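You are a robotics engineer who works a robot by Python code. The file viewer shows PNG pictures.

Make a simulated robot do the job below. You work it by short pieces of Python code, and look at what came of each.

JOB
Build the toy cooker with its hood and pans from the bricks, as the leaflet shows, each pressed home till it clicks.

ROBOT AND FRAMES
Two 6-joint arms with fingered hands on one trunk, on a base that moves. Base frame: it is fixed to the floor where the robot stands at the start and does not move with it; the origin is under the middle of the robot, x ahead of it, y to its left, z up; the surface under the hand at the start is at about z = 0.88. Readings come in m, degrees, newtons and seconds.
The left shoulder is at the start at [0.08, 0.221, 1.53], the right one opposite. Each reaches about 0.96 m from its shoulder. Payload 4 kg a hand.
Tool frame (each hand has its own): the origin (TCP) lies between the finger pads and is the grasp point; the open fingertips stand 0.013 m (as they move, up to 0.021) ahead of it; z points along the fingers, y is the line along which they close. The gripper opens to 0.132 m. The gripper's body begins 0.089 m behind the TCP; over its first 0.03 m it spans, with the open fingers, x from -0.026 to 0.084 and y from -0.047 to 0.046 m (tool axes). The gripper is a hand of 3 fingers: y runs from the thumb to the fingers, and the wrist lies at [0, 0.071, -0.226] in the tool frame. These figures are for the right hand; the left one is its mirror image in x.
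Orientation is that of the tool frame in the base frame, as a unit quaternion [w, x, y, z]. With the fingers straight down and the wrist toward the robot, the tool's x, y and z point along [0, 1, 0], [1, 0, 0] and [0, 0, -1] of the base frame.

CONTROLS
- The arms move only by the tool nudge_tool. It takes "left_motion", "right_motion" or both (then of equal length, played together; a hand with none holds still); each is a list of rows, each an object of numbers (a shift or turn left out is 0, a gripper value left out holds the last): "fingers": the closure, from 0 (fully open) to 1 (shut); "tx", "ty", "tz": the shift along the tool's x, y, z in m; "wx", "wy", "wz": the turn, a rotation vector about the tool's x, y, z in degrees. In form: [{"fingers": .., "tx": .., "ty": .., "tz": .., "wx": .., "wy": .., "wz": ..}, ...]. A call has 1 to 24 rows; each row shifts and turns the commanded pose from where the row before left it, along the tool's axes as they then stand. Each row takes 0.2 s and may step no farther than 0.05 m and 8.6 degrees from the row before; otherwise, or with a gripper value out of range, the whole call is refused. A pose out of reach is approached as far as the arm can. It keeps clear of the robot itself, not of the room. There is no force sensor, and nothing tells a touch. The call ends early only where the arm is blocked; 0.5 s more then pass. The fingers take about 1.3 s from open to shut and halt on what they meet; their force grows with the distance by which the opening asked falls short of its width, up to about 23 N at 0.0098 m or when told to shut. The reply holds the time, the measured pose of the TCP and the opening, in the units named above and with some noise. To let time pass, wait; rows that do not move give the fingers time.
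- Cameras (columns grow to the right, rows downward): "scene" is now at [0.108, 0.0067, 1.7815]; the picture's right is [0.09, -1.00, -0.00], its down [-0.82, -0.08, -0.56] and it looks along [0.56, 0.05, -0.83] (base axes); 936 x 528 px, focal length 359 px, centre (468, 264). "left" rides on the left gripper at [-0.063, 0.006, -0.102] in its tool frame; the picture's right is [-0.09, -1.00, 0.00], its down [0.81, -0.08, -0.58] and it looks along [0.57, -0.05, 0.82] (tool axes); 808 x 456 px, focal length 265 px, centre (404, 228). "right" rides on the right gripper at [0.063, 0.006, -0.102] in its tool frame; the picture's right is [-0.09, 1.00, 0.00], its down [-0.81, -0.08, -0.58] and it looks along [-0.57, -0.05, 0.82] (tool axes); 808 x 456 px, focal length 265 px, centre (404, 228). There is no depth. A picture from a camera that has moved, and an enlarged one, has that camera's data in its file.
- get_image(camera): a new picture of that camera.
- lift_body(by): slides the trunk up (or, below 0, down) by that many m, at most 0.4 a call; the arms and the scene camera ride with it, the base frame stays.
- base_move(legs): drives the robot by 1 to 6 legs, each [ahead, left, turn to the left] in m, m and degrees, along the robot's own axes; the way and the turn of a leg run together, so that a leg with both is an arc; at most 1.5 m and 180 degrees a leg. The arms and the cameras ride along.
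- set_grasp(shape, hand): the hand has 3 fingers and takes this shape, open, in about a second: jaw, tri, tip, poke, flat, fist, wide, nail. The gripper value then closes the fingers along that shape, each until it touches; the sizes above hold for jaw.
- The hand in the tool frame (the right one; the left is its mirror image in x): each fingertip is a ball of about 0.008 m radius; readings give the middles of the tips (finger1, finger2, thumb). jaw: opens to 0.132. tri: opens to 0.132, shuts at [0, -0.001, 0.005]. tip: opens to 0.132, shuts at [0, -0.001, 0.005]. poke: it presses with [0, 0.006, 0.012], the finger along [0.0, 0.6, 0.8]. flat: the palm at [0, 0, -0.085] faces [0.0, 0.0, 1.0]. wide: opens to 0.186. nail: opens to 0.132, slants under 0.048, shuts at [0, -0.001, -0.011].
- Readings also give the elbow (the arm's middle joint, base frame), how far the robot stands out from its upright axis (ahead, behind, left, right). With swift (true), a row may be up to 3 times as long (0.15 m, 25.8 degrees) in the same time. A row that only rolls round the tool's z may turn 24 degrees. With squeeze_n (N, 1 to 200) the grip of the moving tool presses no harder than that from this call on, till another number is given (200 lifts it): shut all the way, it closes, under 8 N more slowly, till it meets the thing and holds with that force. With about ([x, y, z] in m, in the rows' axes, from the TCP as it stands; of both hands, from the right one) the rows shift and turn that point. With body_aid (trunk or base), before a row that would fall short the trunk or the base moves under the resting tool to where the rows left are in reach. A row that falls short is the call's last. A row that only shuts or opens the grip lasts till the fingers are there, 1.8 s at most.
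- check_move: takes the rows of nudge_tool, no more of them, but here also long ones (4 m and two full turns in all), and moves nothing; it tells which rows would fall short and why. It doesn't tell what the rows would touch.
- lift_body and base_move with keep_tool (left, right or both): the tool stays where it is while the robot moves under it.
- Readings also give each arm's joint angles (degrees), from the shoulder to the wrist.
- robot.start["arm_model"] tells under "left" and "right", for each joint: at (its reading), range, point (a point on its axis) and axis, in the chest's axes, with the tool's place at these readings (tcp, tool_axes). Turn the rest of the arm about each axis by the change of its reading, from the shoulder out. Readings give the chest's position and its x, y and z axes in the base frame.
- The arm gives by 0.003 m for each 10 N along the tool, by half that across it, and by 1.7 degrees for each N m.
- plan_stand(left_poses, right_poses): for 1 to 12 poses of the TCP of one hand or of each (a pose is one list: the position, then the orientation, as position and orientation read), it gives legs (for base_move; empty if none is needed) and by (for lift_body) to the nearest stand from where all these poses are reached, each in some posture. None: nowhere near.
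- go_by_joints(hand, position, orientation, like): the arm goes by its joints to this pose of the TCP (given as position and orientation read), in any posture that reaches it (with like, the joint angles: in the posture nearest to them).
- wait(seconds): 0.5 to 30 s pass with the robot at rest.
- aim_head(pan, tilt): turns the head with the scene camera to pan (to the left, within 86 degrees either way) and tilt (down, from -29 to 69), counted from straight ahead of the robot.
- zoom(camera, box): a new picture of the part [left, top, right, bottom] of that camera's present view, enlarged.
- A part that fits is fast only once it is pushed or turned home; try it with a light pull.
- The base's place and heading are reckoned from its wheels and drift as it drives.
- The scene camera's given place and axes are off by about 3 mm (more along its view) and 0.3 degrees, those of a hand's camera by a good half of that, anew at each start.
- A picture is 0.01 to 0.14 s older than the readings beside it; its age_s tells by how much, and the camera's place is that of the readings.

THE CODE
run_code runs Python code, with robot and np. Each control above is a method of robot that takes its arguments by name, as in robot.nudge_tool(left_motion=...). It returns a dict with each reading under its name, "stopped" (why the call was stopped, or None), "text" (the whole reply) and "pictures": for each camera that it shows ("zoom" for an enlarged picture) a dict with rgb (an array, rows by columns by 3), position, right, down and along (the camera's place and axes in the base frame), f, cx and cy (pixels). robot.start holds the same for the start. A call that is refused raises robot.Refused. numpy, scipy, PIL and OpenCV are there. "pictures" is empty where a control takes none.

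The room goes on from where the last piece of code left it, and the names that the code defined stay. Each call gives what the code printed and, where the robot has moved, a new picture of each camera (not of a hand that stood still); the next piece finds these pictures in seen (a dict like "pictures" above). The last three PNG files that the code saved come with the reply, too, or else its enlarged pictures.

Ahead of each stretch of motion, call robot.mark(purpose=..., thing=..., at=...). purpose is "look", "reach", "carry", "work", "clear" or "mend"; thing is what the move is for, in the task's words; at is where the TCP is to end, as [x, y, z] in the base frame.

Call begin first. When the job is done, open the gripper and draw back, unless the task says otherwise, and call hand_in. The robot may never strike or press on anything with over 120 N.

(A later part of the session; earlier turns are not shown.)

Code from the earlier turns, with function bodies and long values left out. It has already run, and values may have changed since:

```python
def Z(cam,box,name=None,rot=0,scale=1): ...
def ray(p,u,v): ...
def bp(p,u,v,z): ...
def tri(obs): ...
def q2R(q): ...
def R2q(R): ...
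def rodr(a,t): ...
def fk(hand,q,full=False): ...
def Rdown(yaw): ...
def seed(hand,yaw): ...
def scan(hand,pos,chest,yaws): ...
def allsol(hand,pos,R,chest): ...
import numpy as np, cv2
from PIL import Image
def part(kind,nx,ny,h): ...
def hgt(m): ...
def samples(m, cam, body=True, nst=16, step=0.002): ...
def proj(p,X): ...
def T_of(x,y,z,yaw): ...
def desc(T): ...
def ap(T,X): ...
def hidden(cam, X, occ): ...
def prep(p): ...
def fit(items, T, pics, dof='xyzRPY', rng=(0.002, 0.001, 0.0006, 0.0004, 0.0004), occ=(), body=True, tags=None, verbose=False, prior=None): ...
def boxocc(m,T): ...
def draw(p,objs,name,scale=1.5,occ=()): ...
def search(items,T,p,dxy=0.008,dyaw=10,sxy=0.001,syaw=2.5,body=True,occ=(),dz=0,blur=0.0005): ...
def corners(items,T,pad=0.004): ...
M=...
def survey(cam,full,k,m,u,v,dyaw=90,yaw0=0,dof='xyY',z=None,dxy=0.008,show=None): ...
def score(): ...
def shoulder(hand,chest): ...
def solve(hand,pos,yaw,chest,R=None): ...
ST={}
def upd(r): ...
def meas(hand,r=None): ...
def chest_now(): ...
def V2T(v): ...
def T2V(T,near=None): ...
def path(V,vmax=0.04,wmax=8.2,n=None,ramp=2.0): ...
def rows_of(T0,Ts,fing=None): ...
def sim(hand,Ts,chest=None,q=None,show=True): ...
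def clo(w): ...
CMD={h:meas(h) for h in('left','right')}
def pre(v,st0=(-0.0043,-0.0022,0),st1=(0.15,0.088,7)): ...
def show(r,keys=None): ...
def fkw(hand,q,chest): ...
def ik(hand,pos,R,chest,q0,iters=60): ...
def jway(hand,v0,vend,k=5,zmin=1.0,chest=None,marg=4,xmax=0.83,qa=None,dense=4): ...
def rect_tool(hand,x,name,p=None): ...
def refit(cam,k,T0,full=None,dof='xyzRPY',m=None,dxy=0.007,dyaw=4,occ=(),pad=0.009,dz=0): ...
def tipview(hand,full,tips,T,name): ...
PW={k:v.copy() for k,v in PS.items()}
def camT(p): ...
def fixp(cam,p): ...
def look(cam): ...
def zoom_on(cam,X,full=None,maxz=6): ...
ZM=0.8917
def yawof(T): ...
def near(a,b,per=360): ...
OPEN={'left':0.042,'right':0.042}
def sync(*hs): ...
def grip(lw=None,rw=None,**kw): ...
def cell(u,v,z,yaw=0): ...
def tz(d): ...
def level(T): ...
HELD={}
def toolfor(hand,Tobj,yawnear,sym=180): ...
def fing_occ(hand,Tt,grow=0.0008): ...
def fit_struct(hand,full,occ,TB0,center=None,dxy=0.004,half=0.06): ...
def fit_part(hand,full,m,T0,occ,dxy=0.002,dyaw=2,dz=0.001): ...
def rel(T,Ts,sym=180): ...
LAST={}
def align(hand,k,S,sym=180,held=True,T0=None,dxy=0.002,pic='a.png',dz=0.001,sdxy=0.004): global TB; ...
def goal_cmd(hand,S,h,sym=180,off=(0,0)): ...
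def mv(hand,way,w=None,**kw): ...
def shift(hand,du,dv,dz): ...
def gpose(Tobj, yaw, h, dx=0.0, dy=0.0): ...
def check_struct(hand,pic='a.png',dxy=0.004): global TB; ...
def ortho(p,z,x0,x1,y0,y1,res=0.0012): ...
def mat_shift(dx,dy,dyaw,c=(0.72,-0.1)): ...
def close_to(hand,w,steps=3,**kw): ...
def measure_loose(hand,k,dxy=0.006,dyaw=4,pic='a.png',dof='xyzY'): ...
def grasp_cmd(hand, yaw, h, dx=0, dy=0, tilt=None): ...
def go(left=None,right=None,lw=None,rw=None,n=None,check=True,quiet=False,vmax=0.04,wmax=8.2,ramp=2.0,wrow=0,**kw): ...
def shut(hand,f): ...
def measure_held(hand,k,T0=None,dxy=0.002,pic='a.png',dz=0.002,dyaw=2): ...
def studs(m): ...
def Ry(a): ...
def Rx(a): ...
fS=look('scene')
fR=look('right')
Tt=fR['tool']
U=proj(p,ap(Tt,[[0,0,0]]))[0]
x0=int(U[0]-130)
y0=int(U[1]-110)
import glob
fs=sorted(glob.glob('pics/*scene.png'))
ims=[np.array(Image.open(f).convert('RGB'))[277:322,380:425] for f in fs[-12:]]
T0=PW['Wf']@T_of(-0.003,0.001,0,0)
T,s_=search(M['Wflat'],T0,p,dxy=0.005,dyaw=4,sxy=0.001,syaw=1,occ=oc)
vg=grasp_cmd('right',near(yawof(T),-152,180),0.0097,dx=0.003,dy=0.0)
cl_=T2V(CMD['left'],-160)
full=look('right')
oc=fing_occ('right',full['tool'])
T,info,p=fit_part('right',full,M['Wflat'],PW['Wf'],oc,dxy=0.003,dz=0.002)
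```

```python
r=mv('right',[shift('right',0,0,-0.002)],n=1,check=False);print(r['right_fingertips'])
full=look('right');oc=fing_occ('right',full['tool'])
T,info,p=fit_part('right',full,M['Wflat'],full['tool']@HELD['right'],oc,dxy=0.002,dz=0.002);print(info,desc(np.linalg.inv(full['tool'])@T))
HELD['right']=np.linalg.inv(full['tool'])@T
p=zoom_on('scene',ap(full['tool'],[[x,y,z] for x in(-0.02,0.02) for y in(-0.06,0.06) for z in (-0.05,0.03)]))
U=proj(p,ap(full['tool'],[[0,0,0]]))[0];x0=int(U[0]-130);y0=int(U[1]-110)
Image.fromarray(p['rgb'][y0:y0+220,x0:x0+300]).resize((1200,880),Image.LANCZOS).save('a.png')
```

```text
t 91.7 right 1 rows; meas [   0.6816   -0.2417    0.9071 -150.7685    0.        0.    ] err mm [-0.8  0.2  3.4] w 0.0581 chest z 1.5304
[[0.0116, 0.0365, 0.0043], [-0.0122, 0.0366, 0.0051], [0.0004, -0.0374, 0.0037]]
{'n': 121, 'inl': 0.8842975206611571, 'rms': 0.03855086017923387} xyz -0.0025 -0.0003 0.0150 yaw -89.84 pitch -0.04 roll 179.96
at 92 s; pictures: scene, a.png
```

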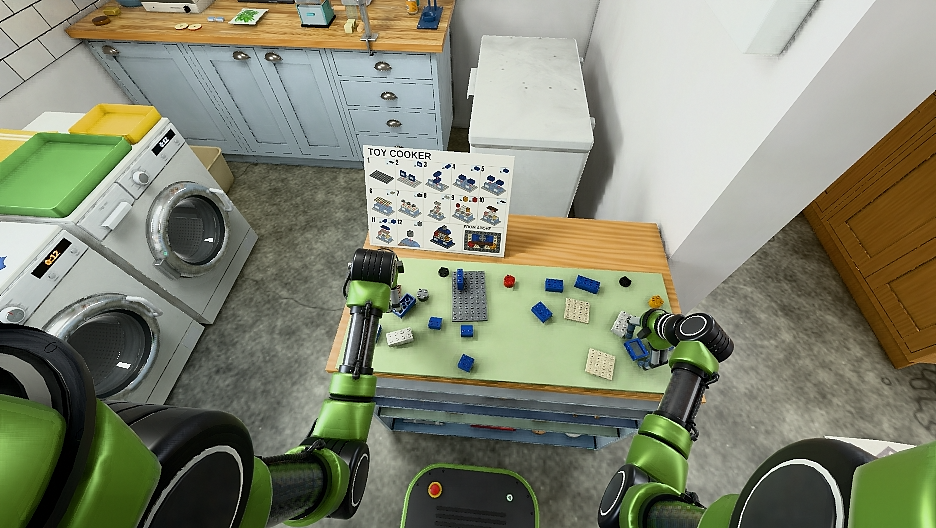

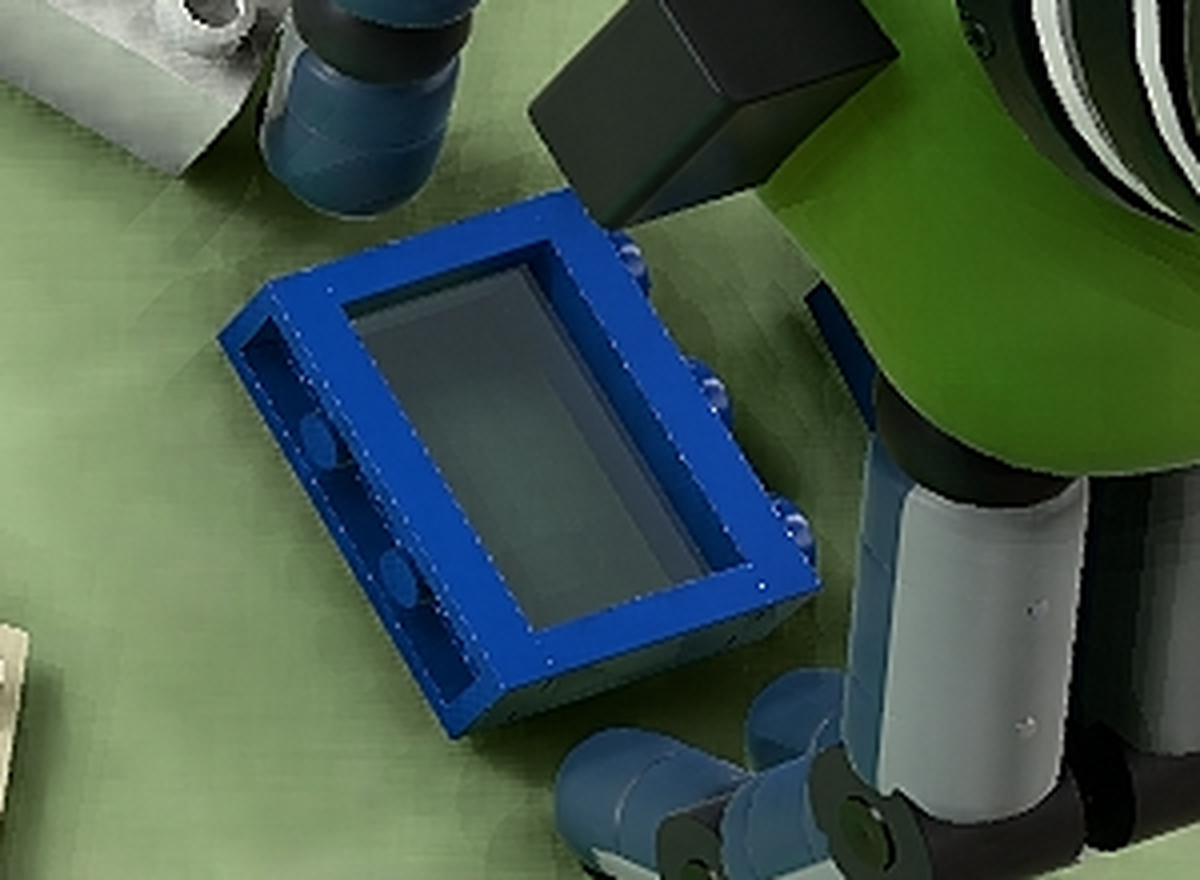

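```python
r=mv('right',[shift('right',0,0,0.0028)],n=1,check=False,quiet=True)
r=shut('right',10);print(r['right_position'])
r=mv('right',[shift('right',0,0,0.006),shift('right',0,0,0.022)],vmax=0.008,check=False);print(r['right_fingertips'])
measure_held('right','Wf',dxy=0.003,dz=0.004,dyaw=4)
```

```text
t 93.8 w 0.038 tips [[0.0119, 0.0266, 0.006], [-0.0119, 0.0267, 0.006], [0.0001, -0.0302, 0.0051]] gap 0.0398 None
[0.6811, -0.2428, 0.9094]
 t 95.3 right 4 rows; meas [   0.6819   -0.2411    0.9299 -150.7685    0.1567    0.0409] err mm [-0.5  0.8  1.4] w 0.0313 chest z 1.5301
[[0.0121, 0.0277, 0.0064], [-0.0119, 0.0098, 0.0051], [0.0003, -0.0311, 0.0055]]
 in-hand change [ 3.33  1.01 -5.74  2.61  1.42 -4.57] | now xyz -0.0035 -0.0037 0.0207 yaw -85.31 pitch -1.56 roll -177.49 inl 0.55
at 96 s; pictures: scene, right, a.png
```

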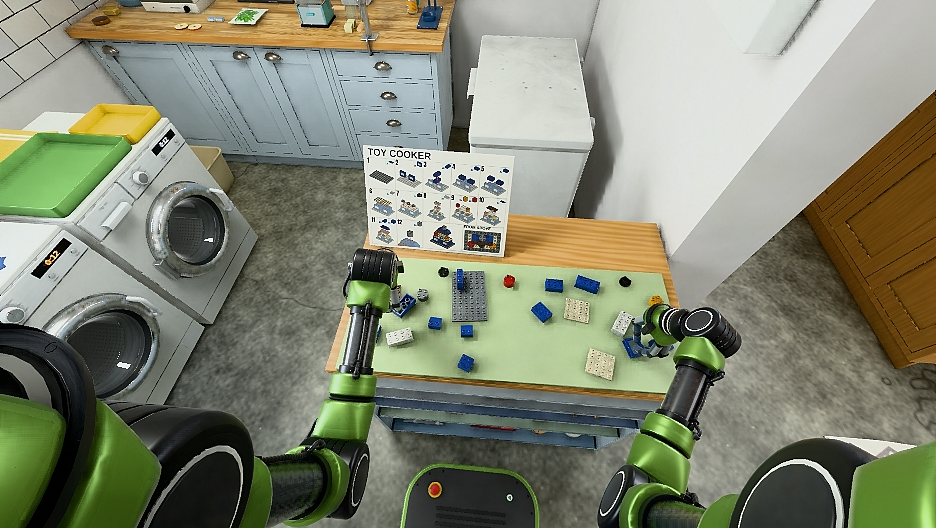

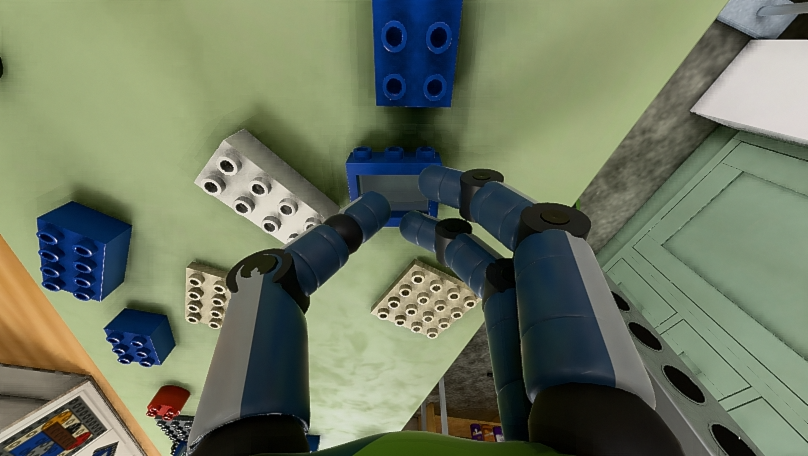

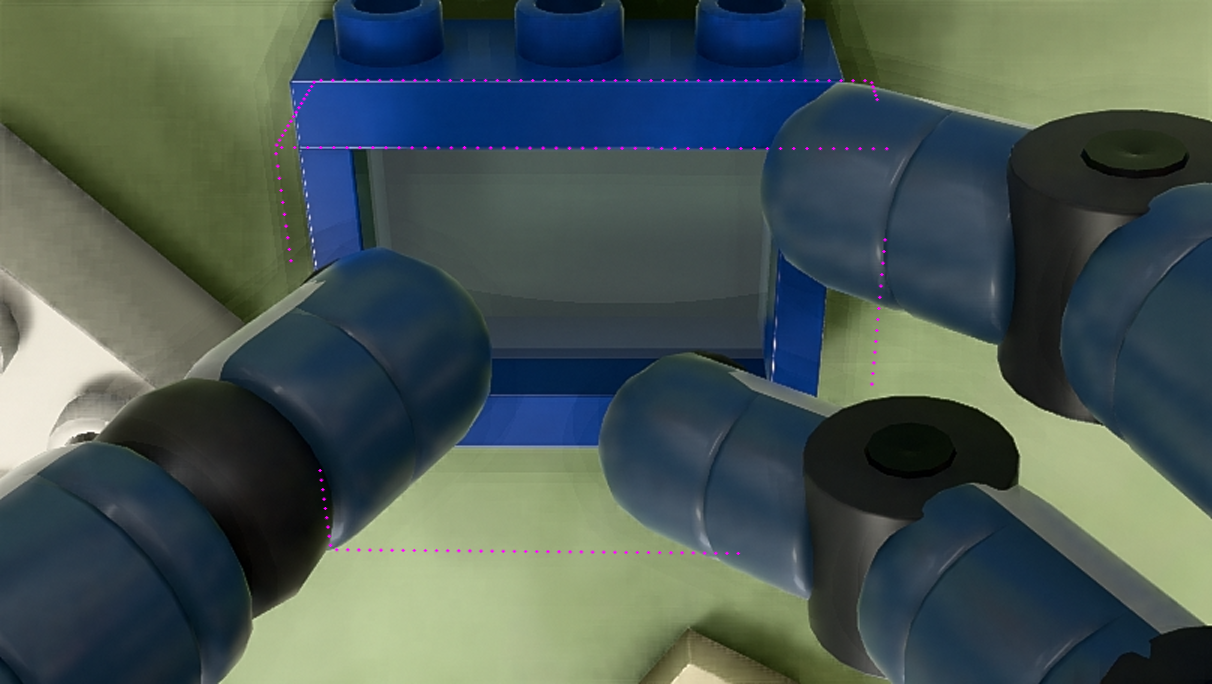

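```python
def find_flat(T0,dxy=0.006,dyaw=8):
    full=look('right');oc=fing_occ('right',full['tool'])
    p=zoom_on('right',corners(M['Wflat'],T0,0.012),full)
    T,s_=search(M['Wflat'],T0,p,dxy=dxy,dyaw=dyaw,sxy=0.001,syaw=1)
    T,info=fit(M['Wflat'],T,[p],dof='xyzY',tags=(2,3,4));print(desc(T),info,s_,'| in tool',desc(np.linalg.inv(full['tool'])@T));PW['Wf']=T
    LAST.update(T=T,Tt=full['tool'],full=full);draw(p,[(M['Wflat'],T)],'b.png',1);return info
info=find_flat(PW['Wf']@T_of(0.003,0,0,-4))
assert info['inl']>0.5
vg=grasp_cmd('right',near(yawof(PW['Wf']),-152,180),0.014,dx=0.003,dy=0.0)
robot.mark(purpose='mend',thing='fallen window brick',at=list(vg[:3]))
r=go(right=[vg+[0,0,0.018,0,0,0],vg+[0,0,0.015,0,0,0],vg],rw=0.06,n=8,check=False)
info=find_flat(PW['Wf'],0.003,2);HELD['right']=np.linalg.inv(LAST['Tt'])@LAST['T']
```

```text
xyz 0.6854 -0.2346 0.8902 yaw 23.92 pitch 0.00 roll 0.00 {'n': 121, 'inl': 0.5867768595041323, 'rms': 0.04998641550202183} 0.18826075723717212 | in tool xyz -0.0037 -0.0059 0.0380 yaw -84.86 pitch -0.08 roll 179.82
 t 98.5 right 8 rows; meas [   0.6877   -0.2384    0.9085 -155.918    -0.0676    0.317 ] err mm [ 0.8  0.1 -1. ] w 0.0587 chest z 1.5301
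xyz 0.6845 -0.2340 0.8919 yaw 23.85 pitch 0.00 roll 0.00 {'n': 121, 'inl': 0.8677685950413223, 'rms': 0.05634506000823941} 0.27435008436910785 | in tool xyz -0.0042 0.0002 0.0179 yaw -89.83 pitch 0.22 roll -179.98
at 99 s; pictures: scene, right, b.png
```

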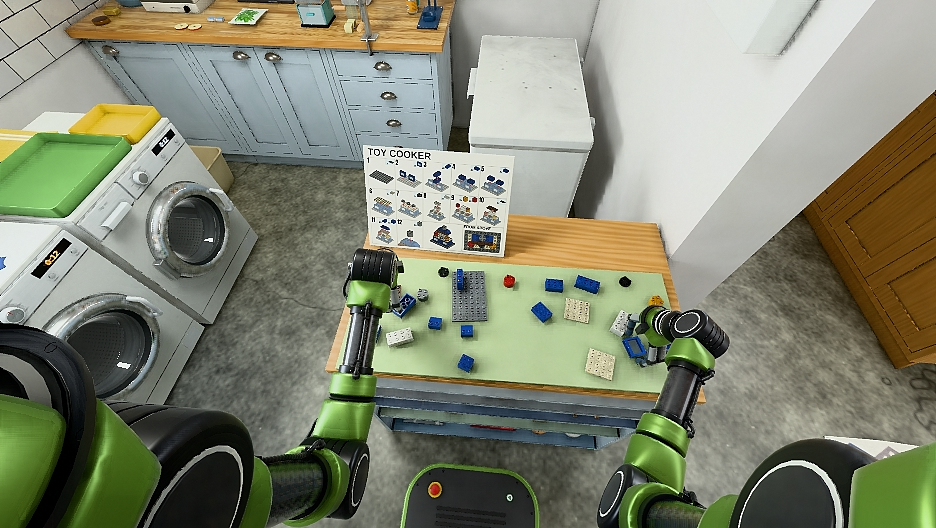

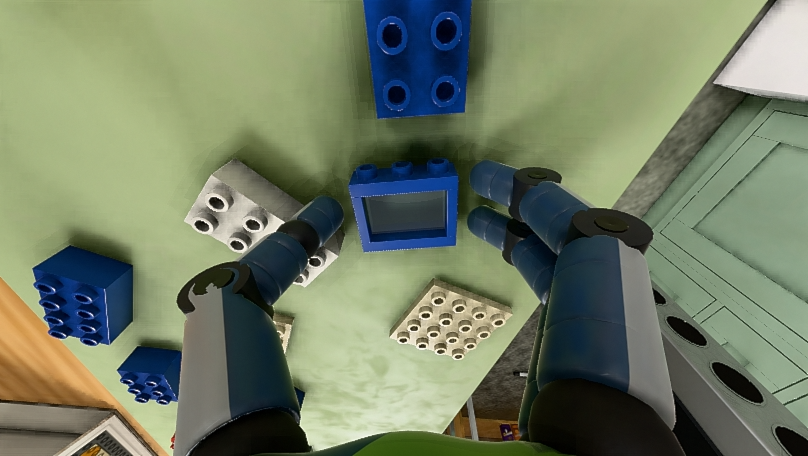

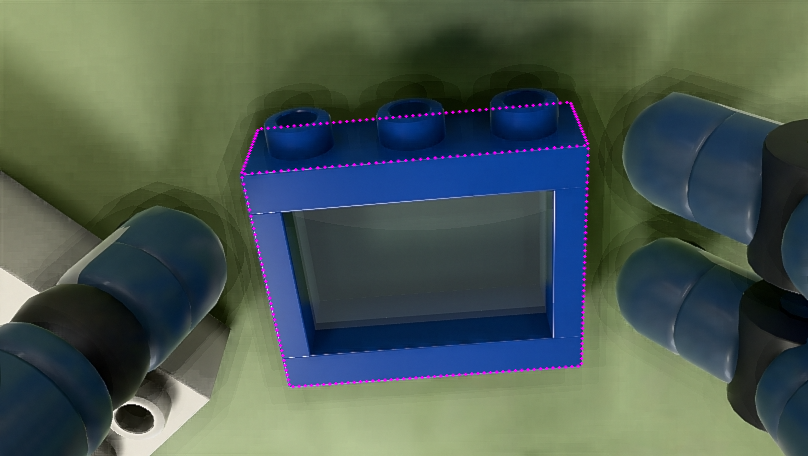

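```python
full=LAST['full'];oc=fing_occ('right',full['tool'])
T,p=refit('right','Wh1',PW['Wh1'],full,occ=oc,dxy=0.008,dyaw=10);PW['Wh1']=T
print('thumb in white frame',ap(np.linalg.inv(T)@full['tool'],ST['right_fingertips'][2]).round(4))
draw(p,[(M['B24'],T)],'a.png',1.3,occ=oc)
for k in ('B23c','T2'): PW[k],_=refit('right',k,PW[k],full,occ=oc,dxy=0.008,dyaw=4,dof='xyzY')
```

```text
right Wh1 xyz 0.7456 -0.2033 0.8925 yaw -25.19 pitch -0.06 roll 0.10 {'n': 239, 'inl': 0.766, 'rms': 0.05} 0.46
thumb in white frame [[-0.0124 -0.0271  0.0119]]
right B23c xyz 0.7040 -0.3013 0.8923 yaw -67.25 pitch 0.00 roll 0.00 {'n': 174, 'inl': 0.943, 'rms': 0.041} 0.34
right T2 xyz 0.6238 -0.1509 0.8921 yaw -9.04 pitch 0.00 roll 0.00 {'n': 673, 'inl': 0.798, 'rms': 0.043} 0.44
at 99 s; pictures: a.png
```

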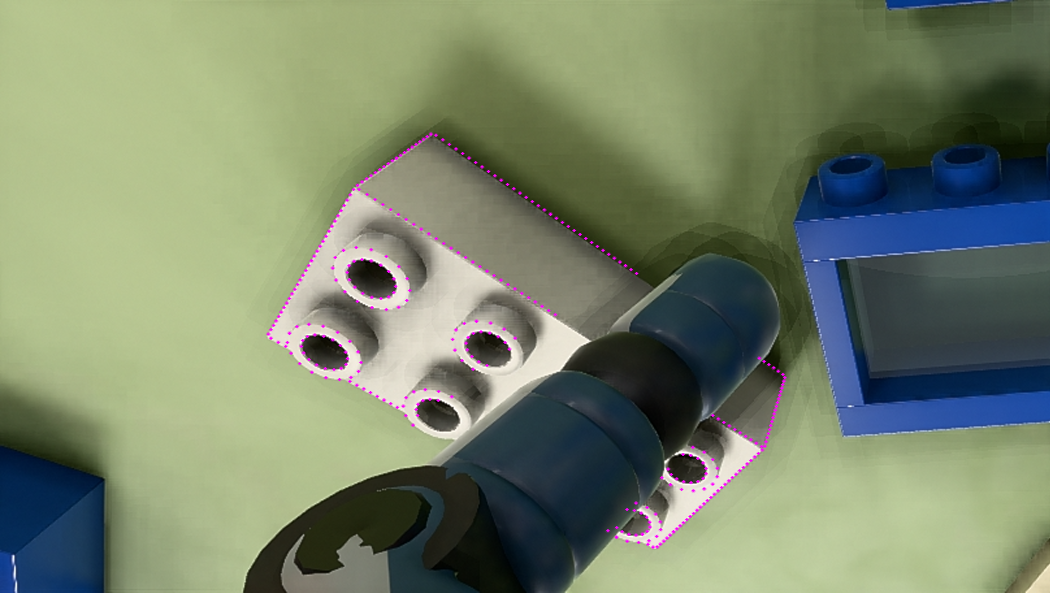

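```python
r=mv('right',[shift('right',0,0,0.0008)],n=1,check=False,quiet=True)
r=shut('right',10);print(r['right_position'])
measure_held('right','Wf',dxy=0.003,dz=0.004,dyaw=4)
```

```text
t 100.3 w 0.0383 tips [[0.012, 0.0299, 0.0049], [-0.0125, 0.0285, 0.0051], [0.0005, -0.027, 0.0046]] gap 0.0392 None
[0.6884, -0.2382, 0.9097]
 in-hand change [-0.69  1.38 -1.28  0.26  0.54 -0.12] | now xyz -0.0056 0.0009 0.0192 yaw -89.72 pitch -0.31 roll -179.72 inl 0.90
at 100 s; pictures: scene, right, a.png
```

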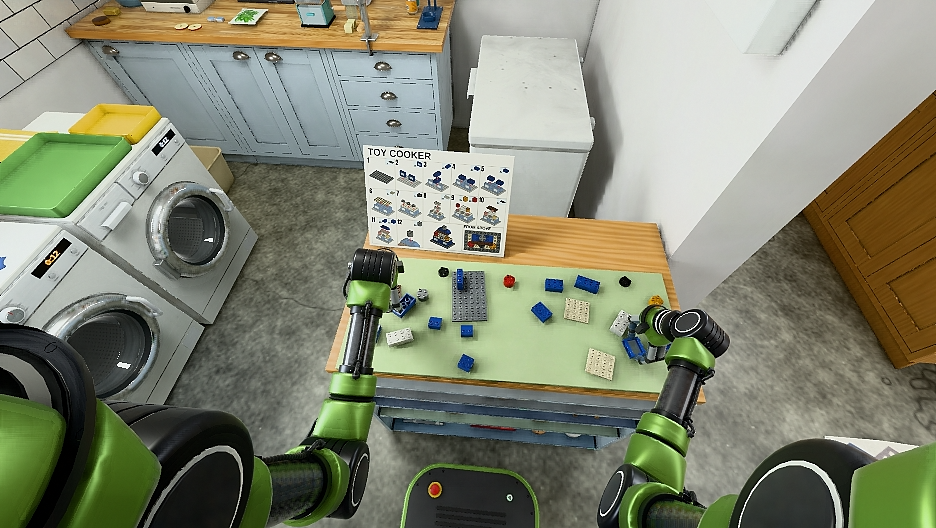

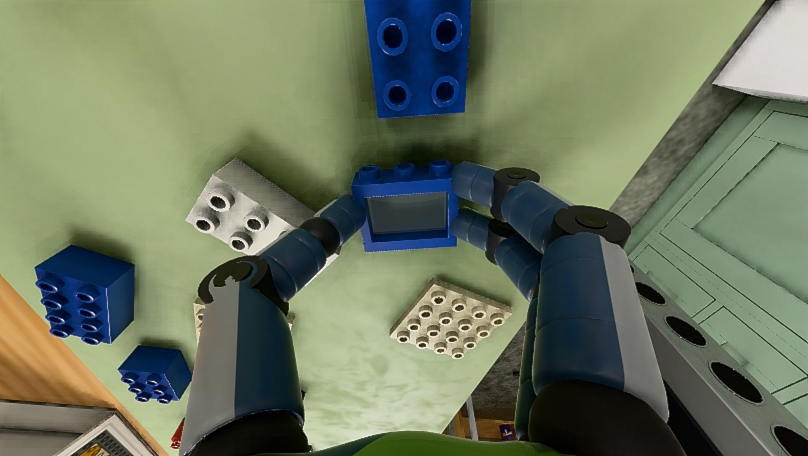

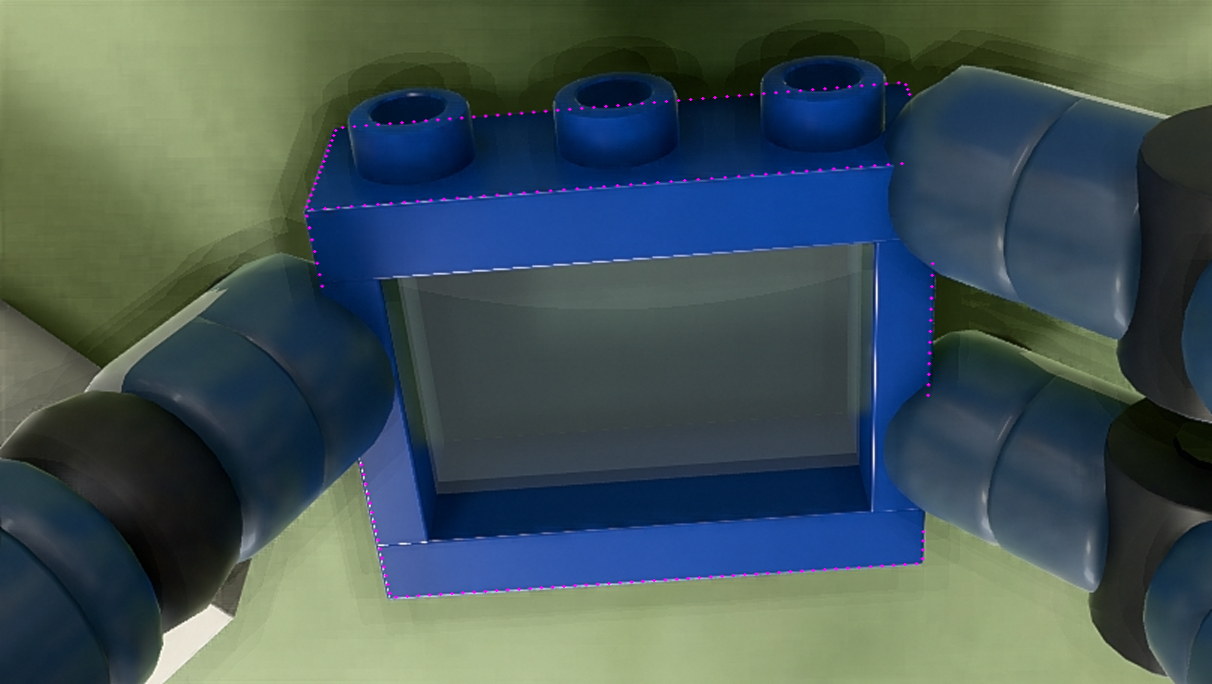

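```python
r=upd(robot.nudge_tool(right_motion=[{'tz':-0.002},{'tz':-0.002},{},{},{},{}]));CMD['right']=CMD['right']@tz(-0.004)
print(r['clock'],r['right_grip_width'],r['right_fingertips'])
measure_held('right','Wf',dxy=0.003,dz=0.005,dyaw=4)
T,_=refit('right','B23c',PW['B23c'],LAST['full'],dof='xyzY');print('B23c in tool',desc(np.linalg.inv(LAST['Tt'])@T))
```

```text
101.6 0.0368 [[0.0116, 0.0286, 0.0064], [-0.0125, 0.0285, 0.0051], [0.0, -0.0254, 0.0029]]
 in-hand change [-0.77  0.75  0.29 -0.06 -1.54  0.21] | now xyz -0.0063 0.0017 0.0189 yaw -89.92 pitch 1.22 roll -179.78 inl 0.82
right B23c xyz 0.7042 -0.3019 0.8908 yaw -67.24 pitch 0.00 roll 0.00 {'n': 174, 'inl': 0.954, 'rms': 0.043} 0.28
B23c in tool xyz 0.0657 0.0094 0.0222 yaw 1.20 pitch -0.06 roll -179.81
at 102 s; pictures: scene, right, a.png
```

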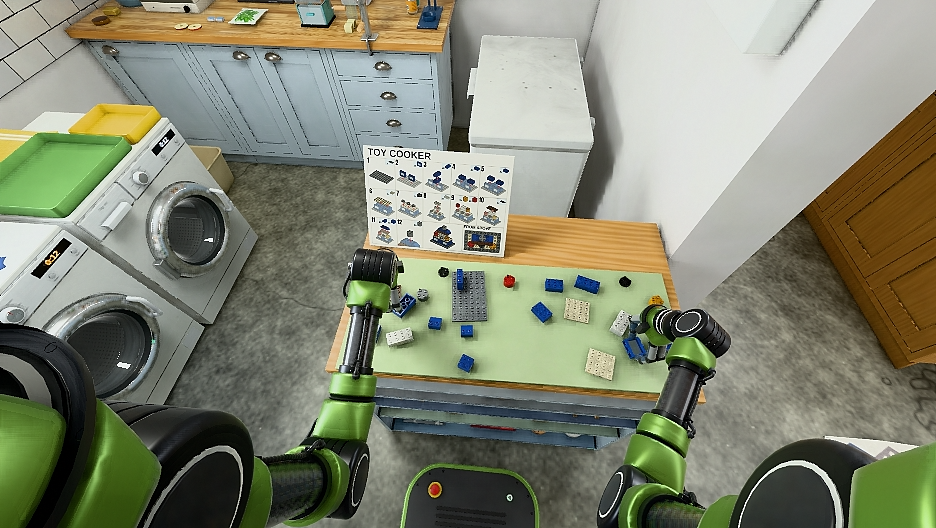

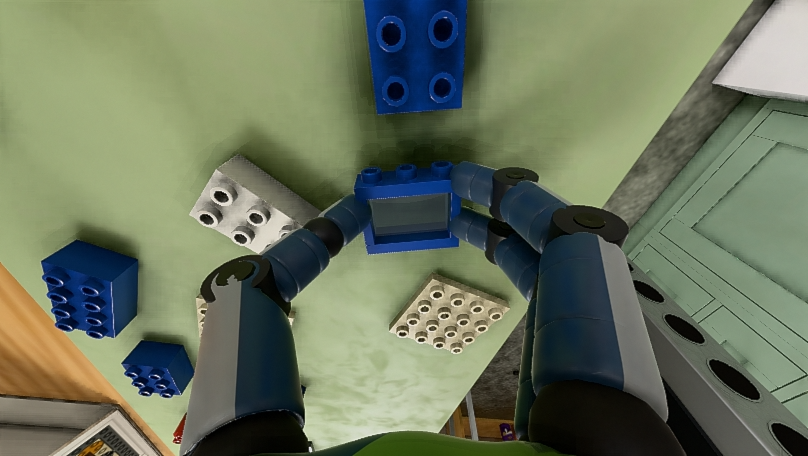

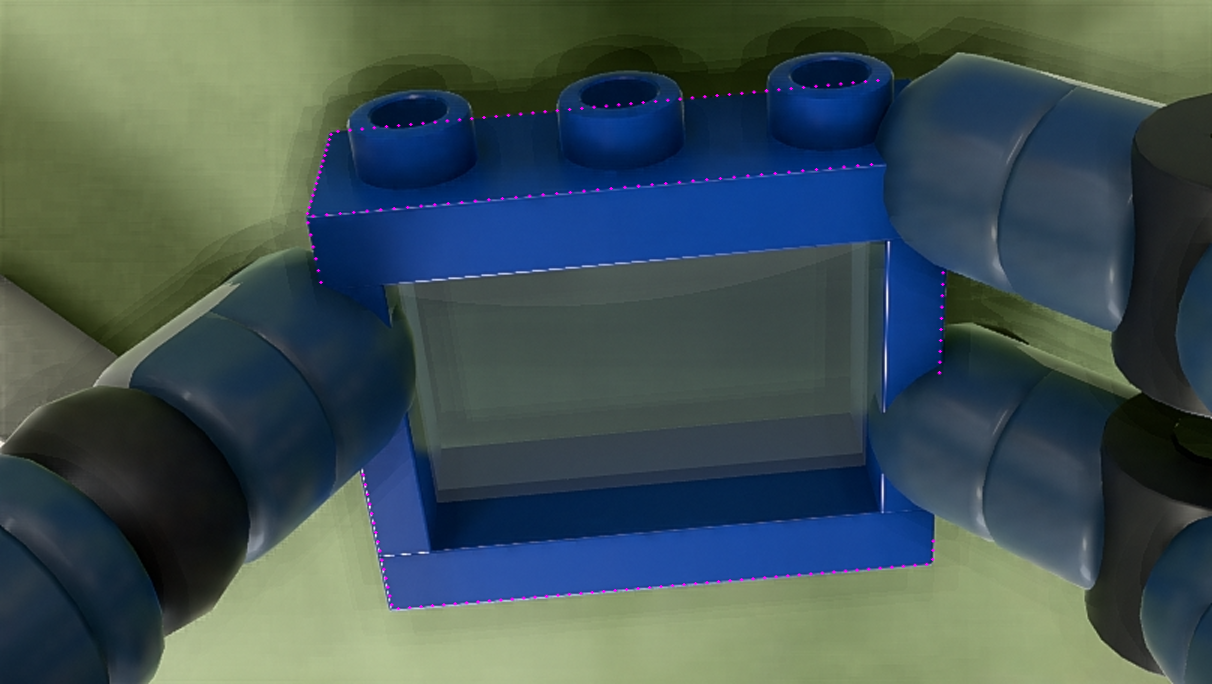

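```python
c=T2V(CMD['right'],-156)
Tg=V2T([0.594,0.06,0.9206,42-90,0,0])@Ry(80);vg=T2V(Tg,-50);print(vg.round(3))
way=[c+[0,0,0.03,0,0,0],np.r_[c[:2]*0.6+vg[:2]*0.4,0.985,c[3:]*0.6+vg[3:]*0.4],np.r_[c[:2]*0.15+vg[:2]*0.85,0.975,c[3:]*0.1+vg[3:]*0.9],vg+[0,0,0.022,0,0,0],vg+[0,0,0.010,0,0,0]]
Ts=path([c]+way,vmax=0.03);m,Q=sim('right',Ts)
for T,q in list(zip(Ts,Q))[::2]: print(T[:3,3].round(3),'wrist',ap(T,[0,0.071,-0.226])[0].round(3),'cam',ap(T,[0.084,0,-0.102])[0].round(3),q.round())
print(robot.check_move(right_motion=rows_of(CMD['right'],Ts))['text'])
```

```text
[  0.594   0.06    0.921 -48.     53.53  -59.452]
right 20 margins [42, 41, 39, 37, 35, 33, 31, 29, 26, 24, 22, 20, 18, 17, 17, 18, 20, 25, 29, 30] end q [ 12 -17  79  84 -85 -20]
[ 0.687 -0.239  0.929] wrist [ 0.623 -0.267  1.155] cam [ 0.722 -0.315  1.031] [ 29.   1.  95.  29. -69. 130.]
[ 0.679 -0.215  0.966] wrist [ 0.603 -0.269  1.183] cam [ 0.717 -0.293  1.066] [ 30.  -2. 103.  38. -76. 123.]
[ 0.668 -0.179  0.977] wrist [ 0.576 -0.268  1.176] cam [ 0.708 -0.257  1.077] [ 32.  -5. 105.  52. -80. 109.]
[ 0.658 -0.144  0.983] wrist [ 0.554 -0.264  1.16 ] cam [ 0.695 -0.219  1.085] [ 33.  -9. 106.  63. -84.  94.]
[ 0.647 -0.111  0.985] wrist [ 0.537 -0.256  1.136] cam [ 0.679 -0.182  1.092] [ 33. -12. 105.  71. -88.  78.]
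[ 0.638 -0.08   0.984] wrist [ 0.524 -0.246  1.111] cam [ 0.657 -0.148  1.096] [ 32. -14. 102.  77. -93.  60.]
[ 0.629 -0.052  0.983] wrist [ 0.514 -0.232  1.085] cam [ 0.631 -0.116  1.098] [ 31. -15.  99.  80. -97.  42.]
[ 0.619 -0.021  0.98 ] wrist [ 0.504 -0.213  1.059] cam [ 0.601 -0.083  1.095] [ 28. -17.  96.  81. -98.  23.]
[0.608 0.016 0.975] wrist [ 0.492 -0.183  1.032] cam [ 0.565 -0.044  1.085] [ 22. -18.  92.  81. -94.   3.]
[0.594 0.06  0.945] wrist [ 0.476 -0.142  0.984] cam [0.53  0.002 1.046] [ 12. -18.  83.  84. -85. -18.]
every row is in reach
right fingertips at the last pose, as now bent (base frame): [[0.618, 0.044, 0.942], [0.614, 0.041, 0.918], [0.579, 0.08, 0.93]]
at 102 s; pictures: scene
```

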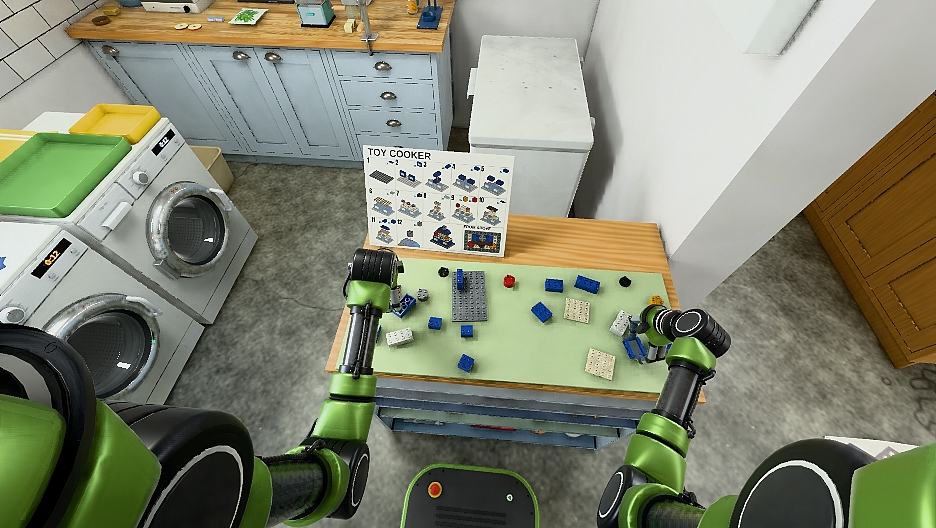

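```python
robot.mark(purpose='mend',thing='fallen window brick',at=list(vg[:3]))
r=mv('right',way,vmax=0.03,check=False);print(r['right_fingertips'])
measure_held('right','Wf',dxy=0.002,dz=0.002,dyaw=2)
C=ap(LAST['T'],[[x,y,z] for x in(-0.0237,0.0237) for y in (-0.0192,0.0192) for z in (0,0.0156)]);print(np.sort(C[:,2]).round(4))
```

```text
t 106.2 right 20 rows; meas [  0.5931   0.0571   0.9317 -47.7315  53.6789 -59.4579] err mm [-0.9 -2.9  1.1] w 0.0368 chest z 1.5295
[[0.0116, 0.0286, 0.0064], [-0.0125, 0.0285, 0.0051], [0.0, -0.0254, 0.0029]]
 in-hand change [ 0.13  0.02 -0.04 -0.04 -0.69 -0.37] | now xyz -0.0064 0.0015 0.0189 yaw -89.55 pitch 1.91 roll -179.81 inl 0.82
[0.9029 0.9036 0.9056 0.9063 0.9407 0.9414 0.9434 0.9441]
at 106 s; pictures: scene, right, a.png
```

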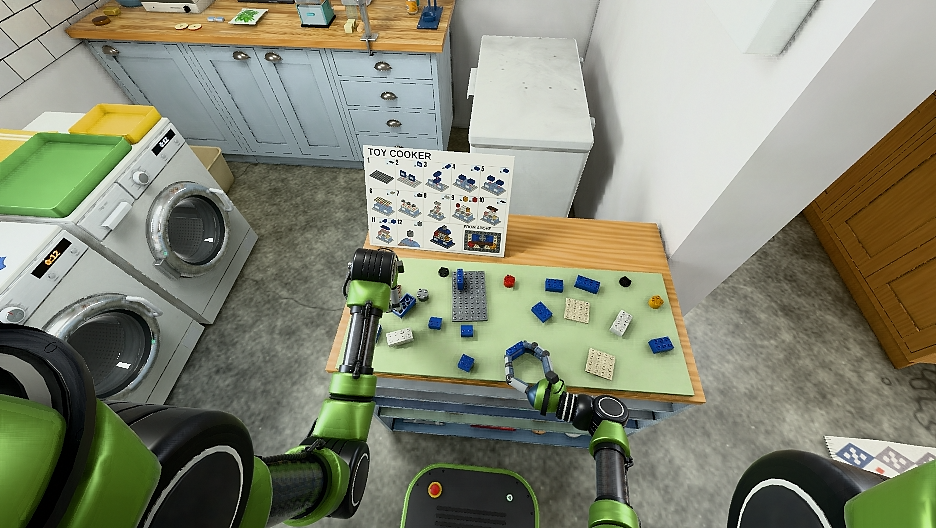

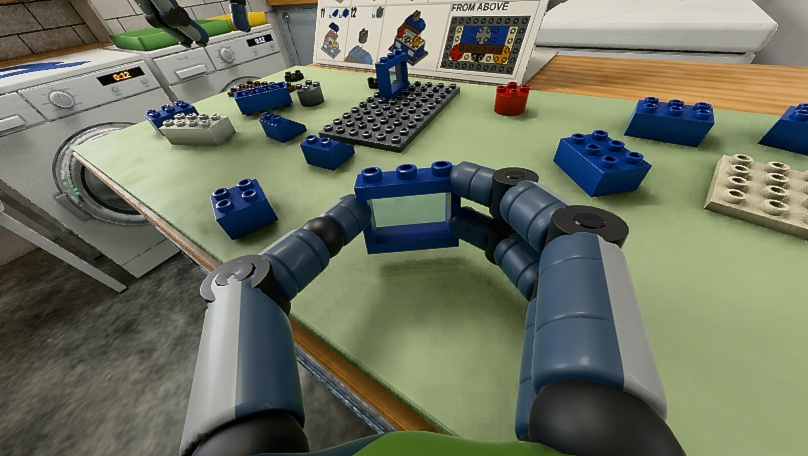

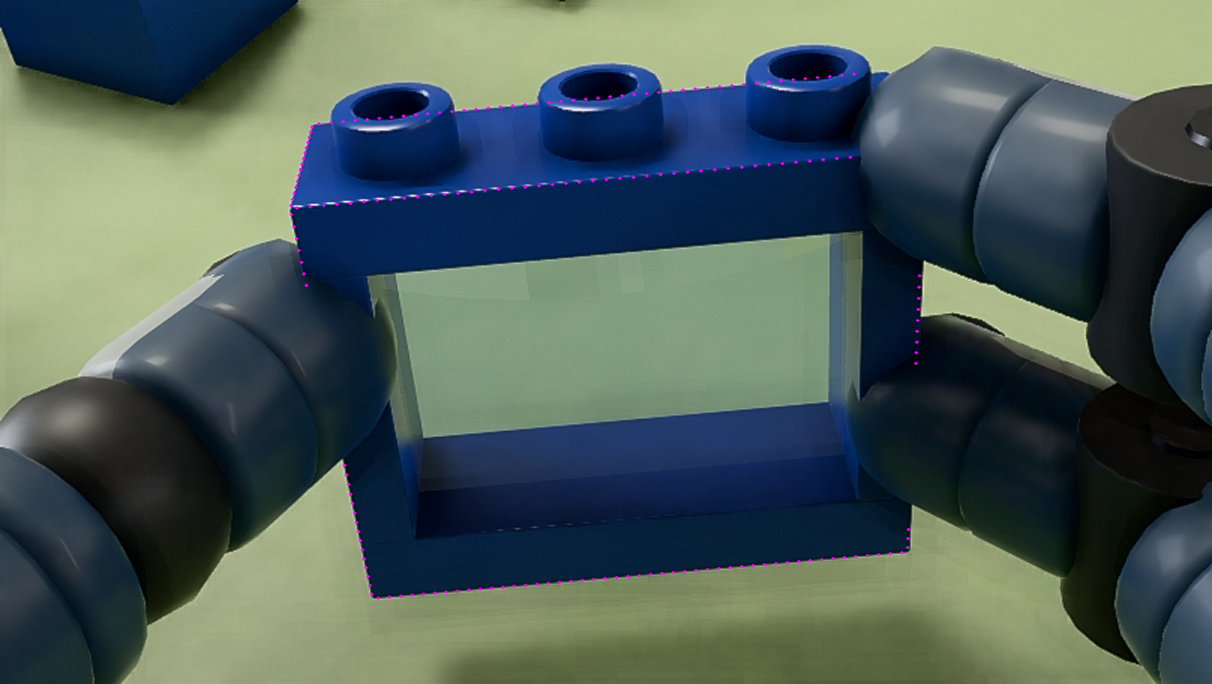

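```python
c=T2V(CMD['right'],-48)
r=mv('right',[c+[0,0,-0.0135,0,0,0]],n=4,check=False)
r=upd(robot.nudge_tool(right_motion=[{'fingers':clo(w)} for w in (0.041,0.046,0.052,0.066)]));OPEN['right']=0.066
print(r['right_fingertips'])
full=look('right');oc=fing_occ('right',full['tool'])
c0=ap(full['tool']@HELD['right'],[0,0,0.0078])[0]
T0=T_of(c0[0],c0[1],ZM,-48)
p=zoom_on('right',corners(M['W'],T0,0.01),full)
T,s_=search(M['W'],T0,p,dxy=0.007,dyaw=6,sxy=0.001,syaw=2,occ=oc,dz=0.002)
T,info=fit(M['W'],T,[p],occ=oc);print(desc(T),info);PW['W2']=T;draw(p,[(M['W'],T)],'a.png',1.2)
```

```text
t 107.5 right 4 rows; meas [  0.5925   0.0592   0.921  -47.925   53.6358 -59.3719] err mm [-1.5 -0.8  3.9] w 0.0368 chest z 1.5295
[[0.0119, 0.0411, 0.0047], [-0.0115, 0.0409, 0.0058], [0.0001, -0.0423, 0.0046]]
xyz 0.6063 0.0729 0.8899 yaw -47.66 pitch -0.18 roll 1.17 {'n': 202, 'inl': 0.2871287128712871, 'rms': 0.02887875180201528}
at 110 s; pictures: scene, right, a.png
```

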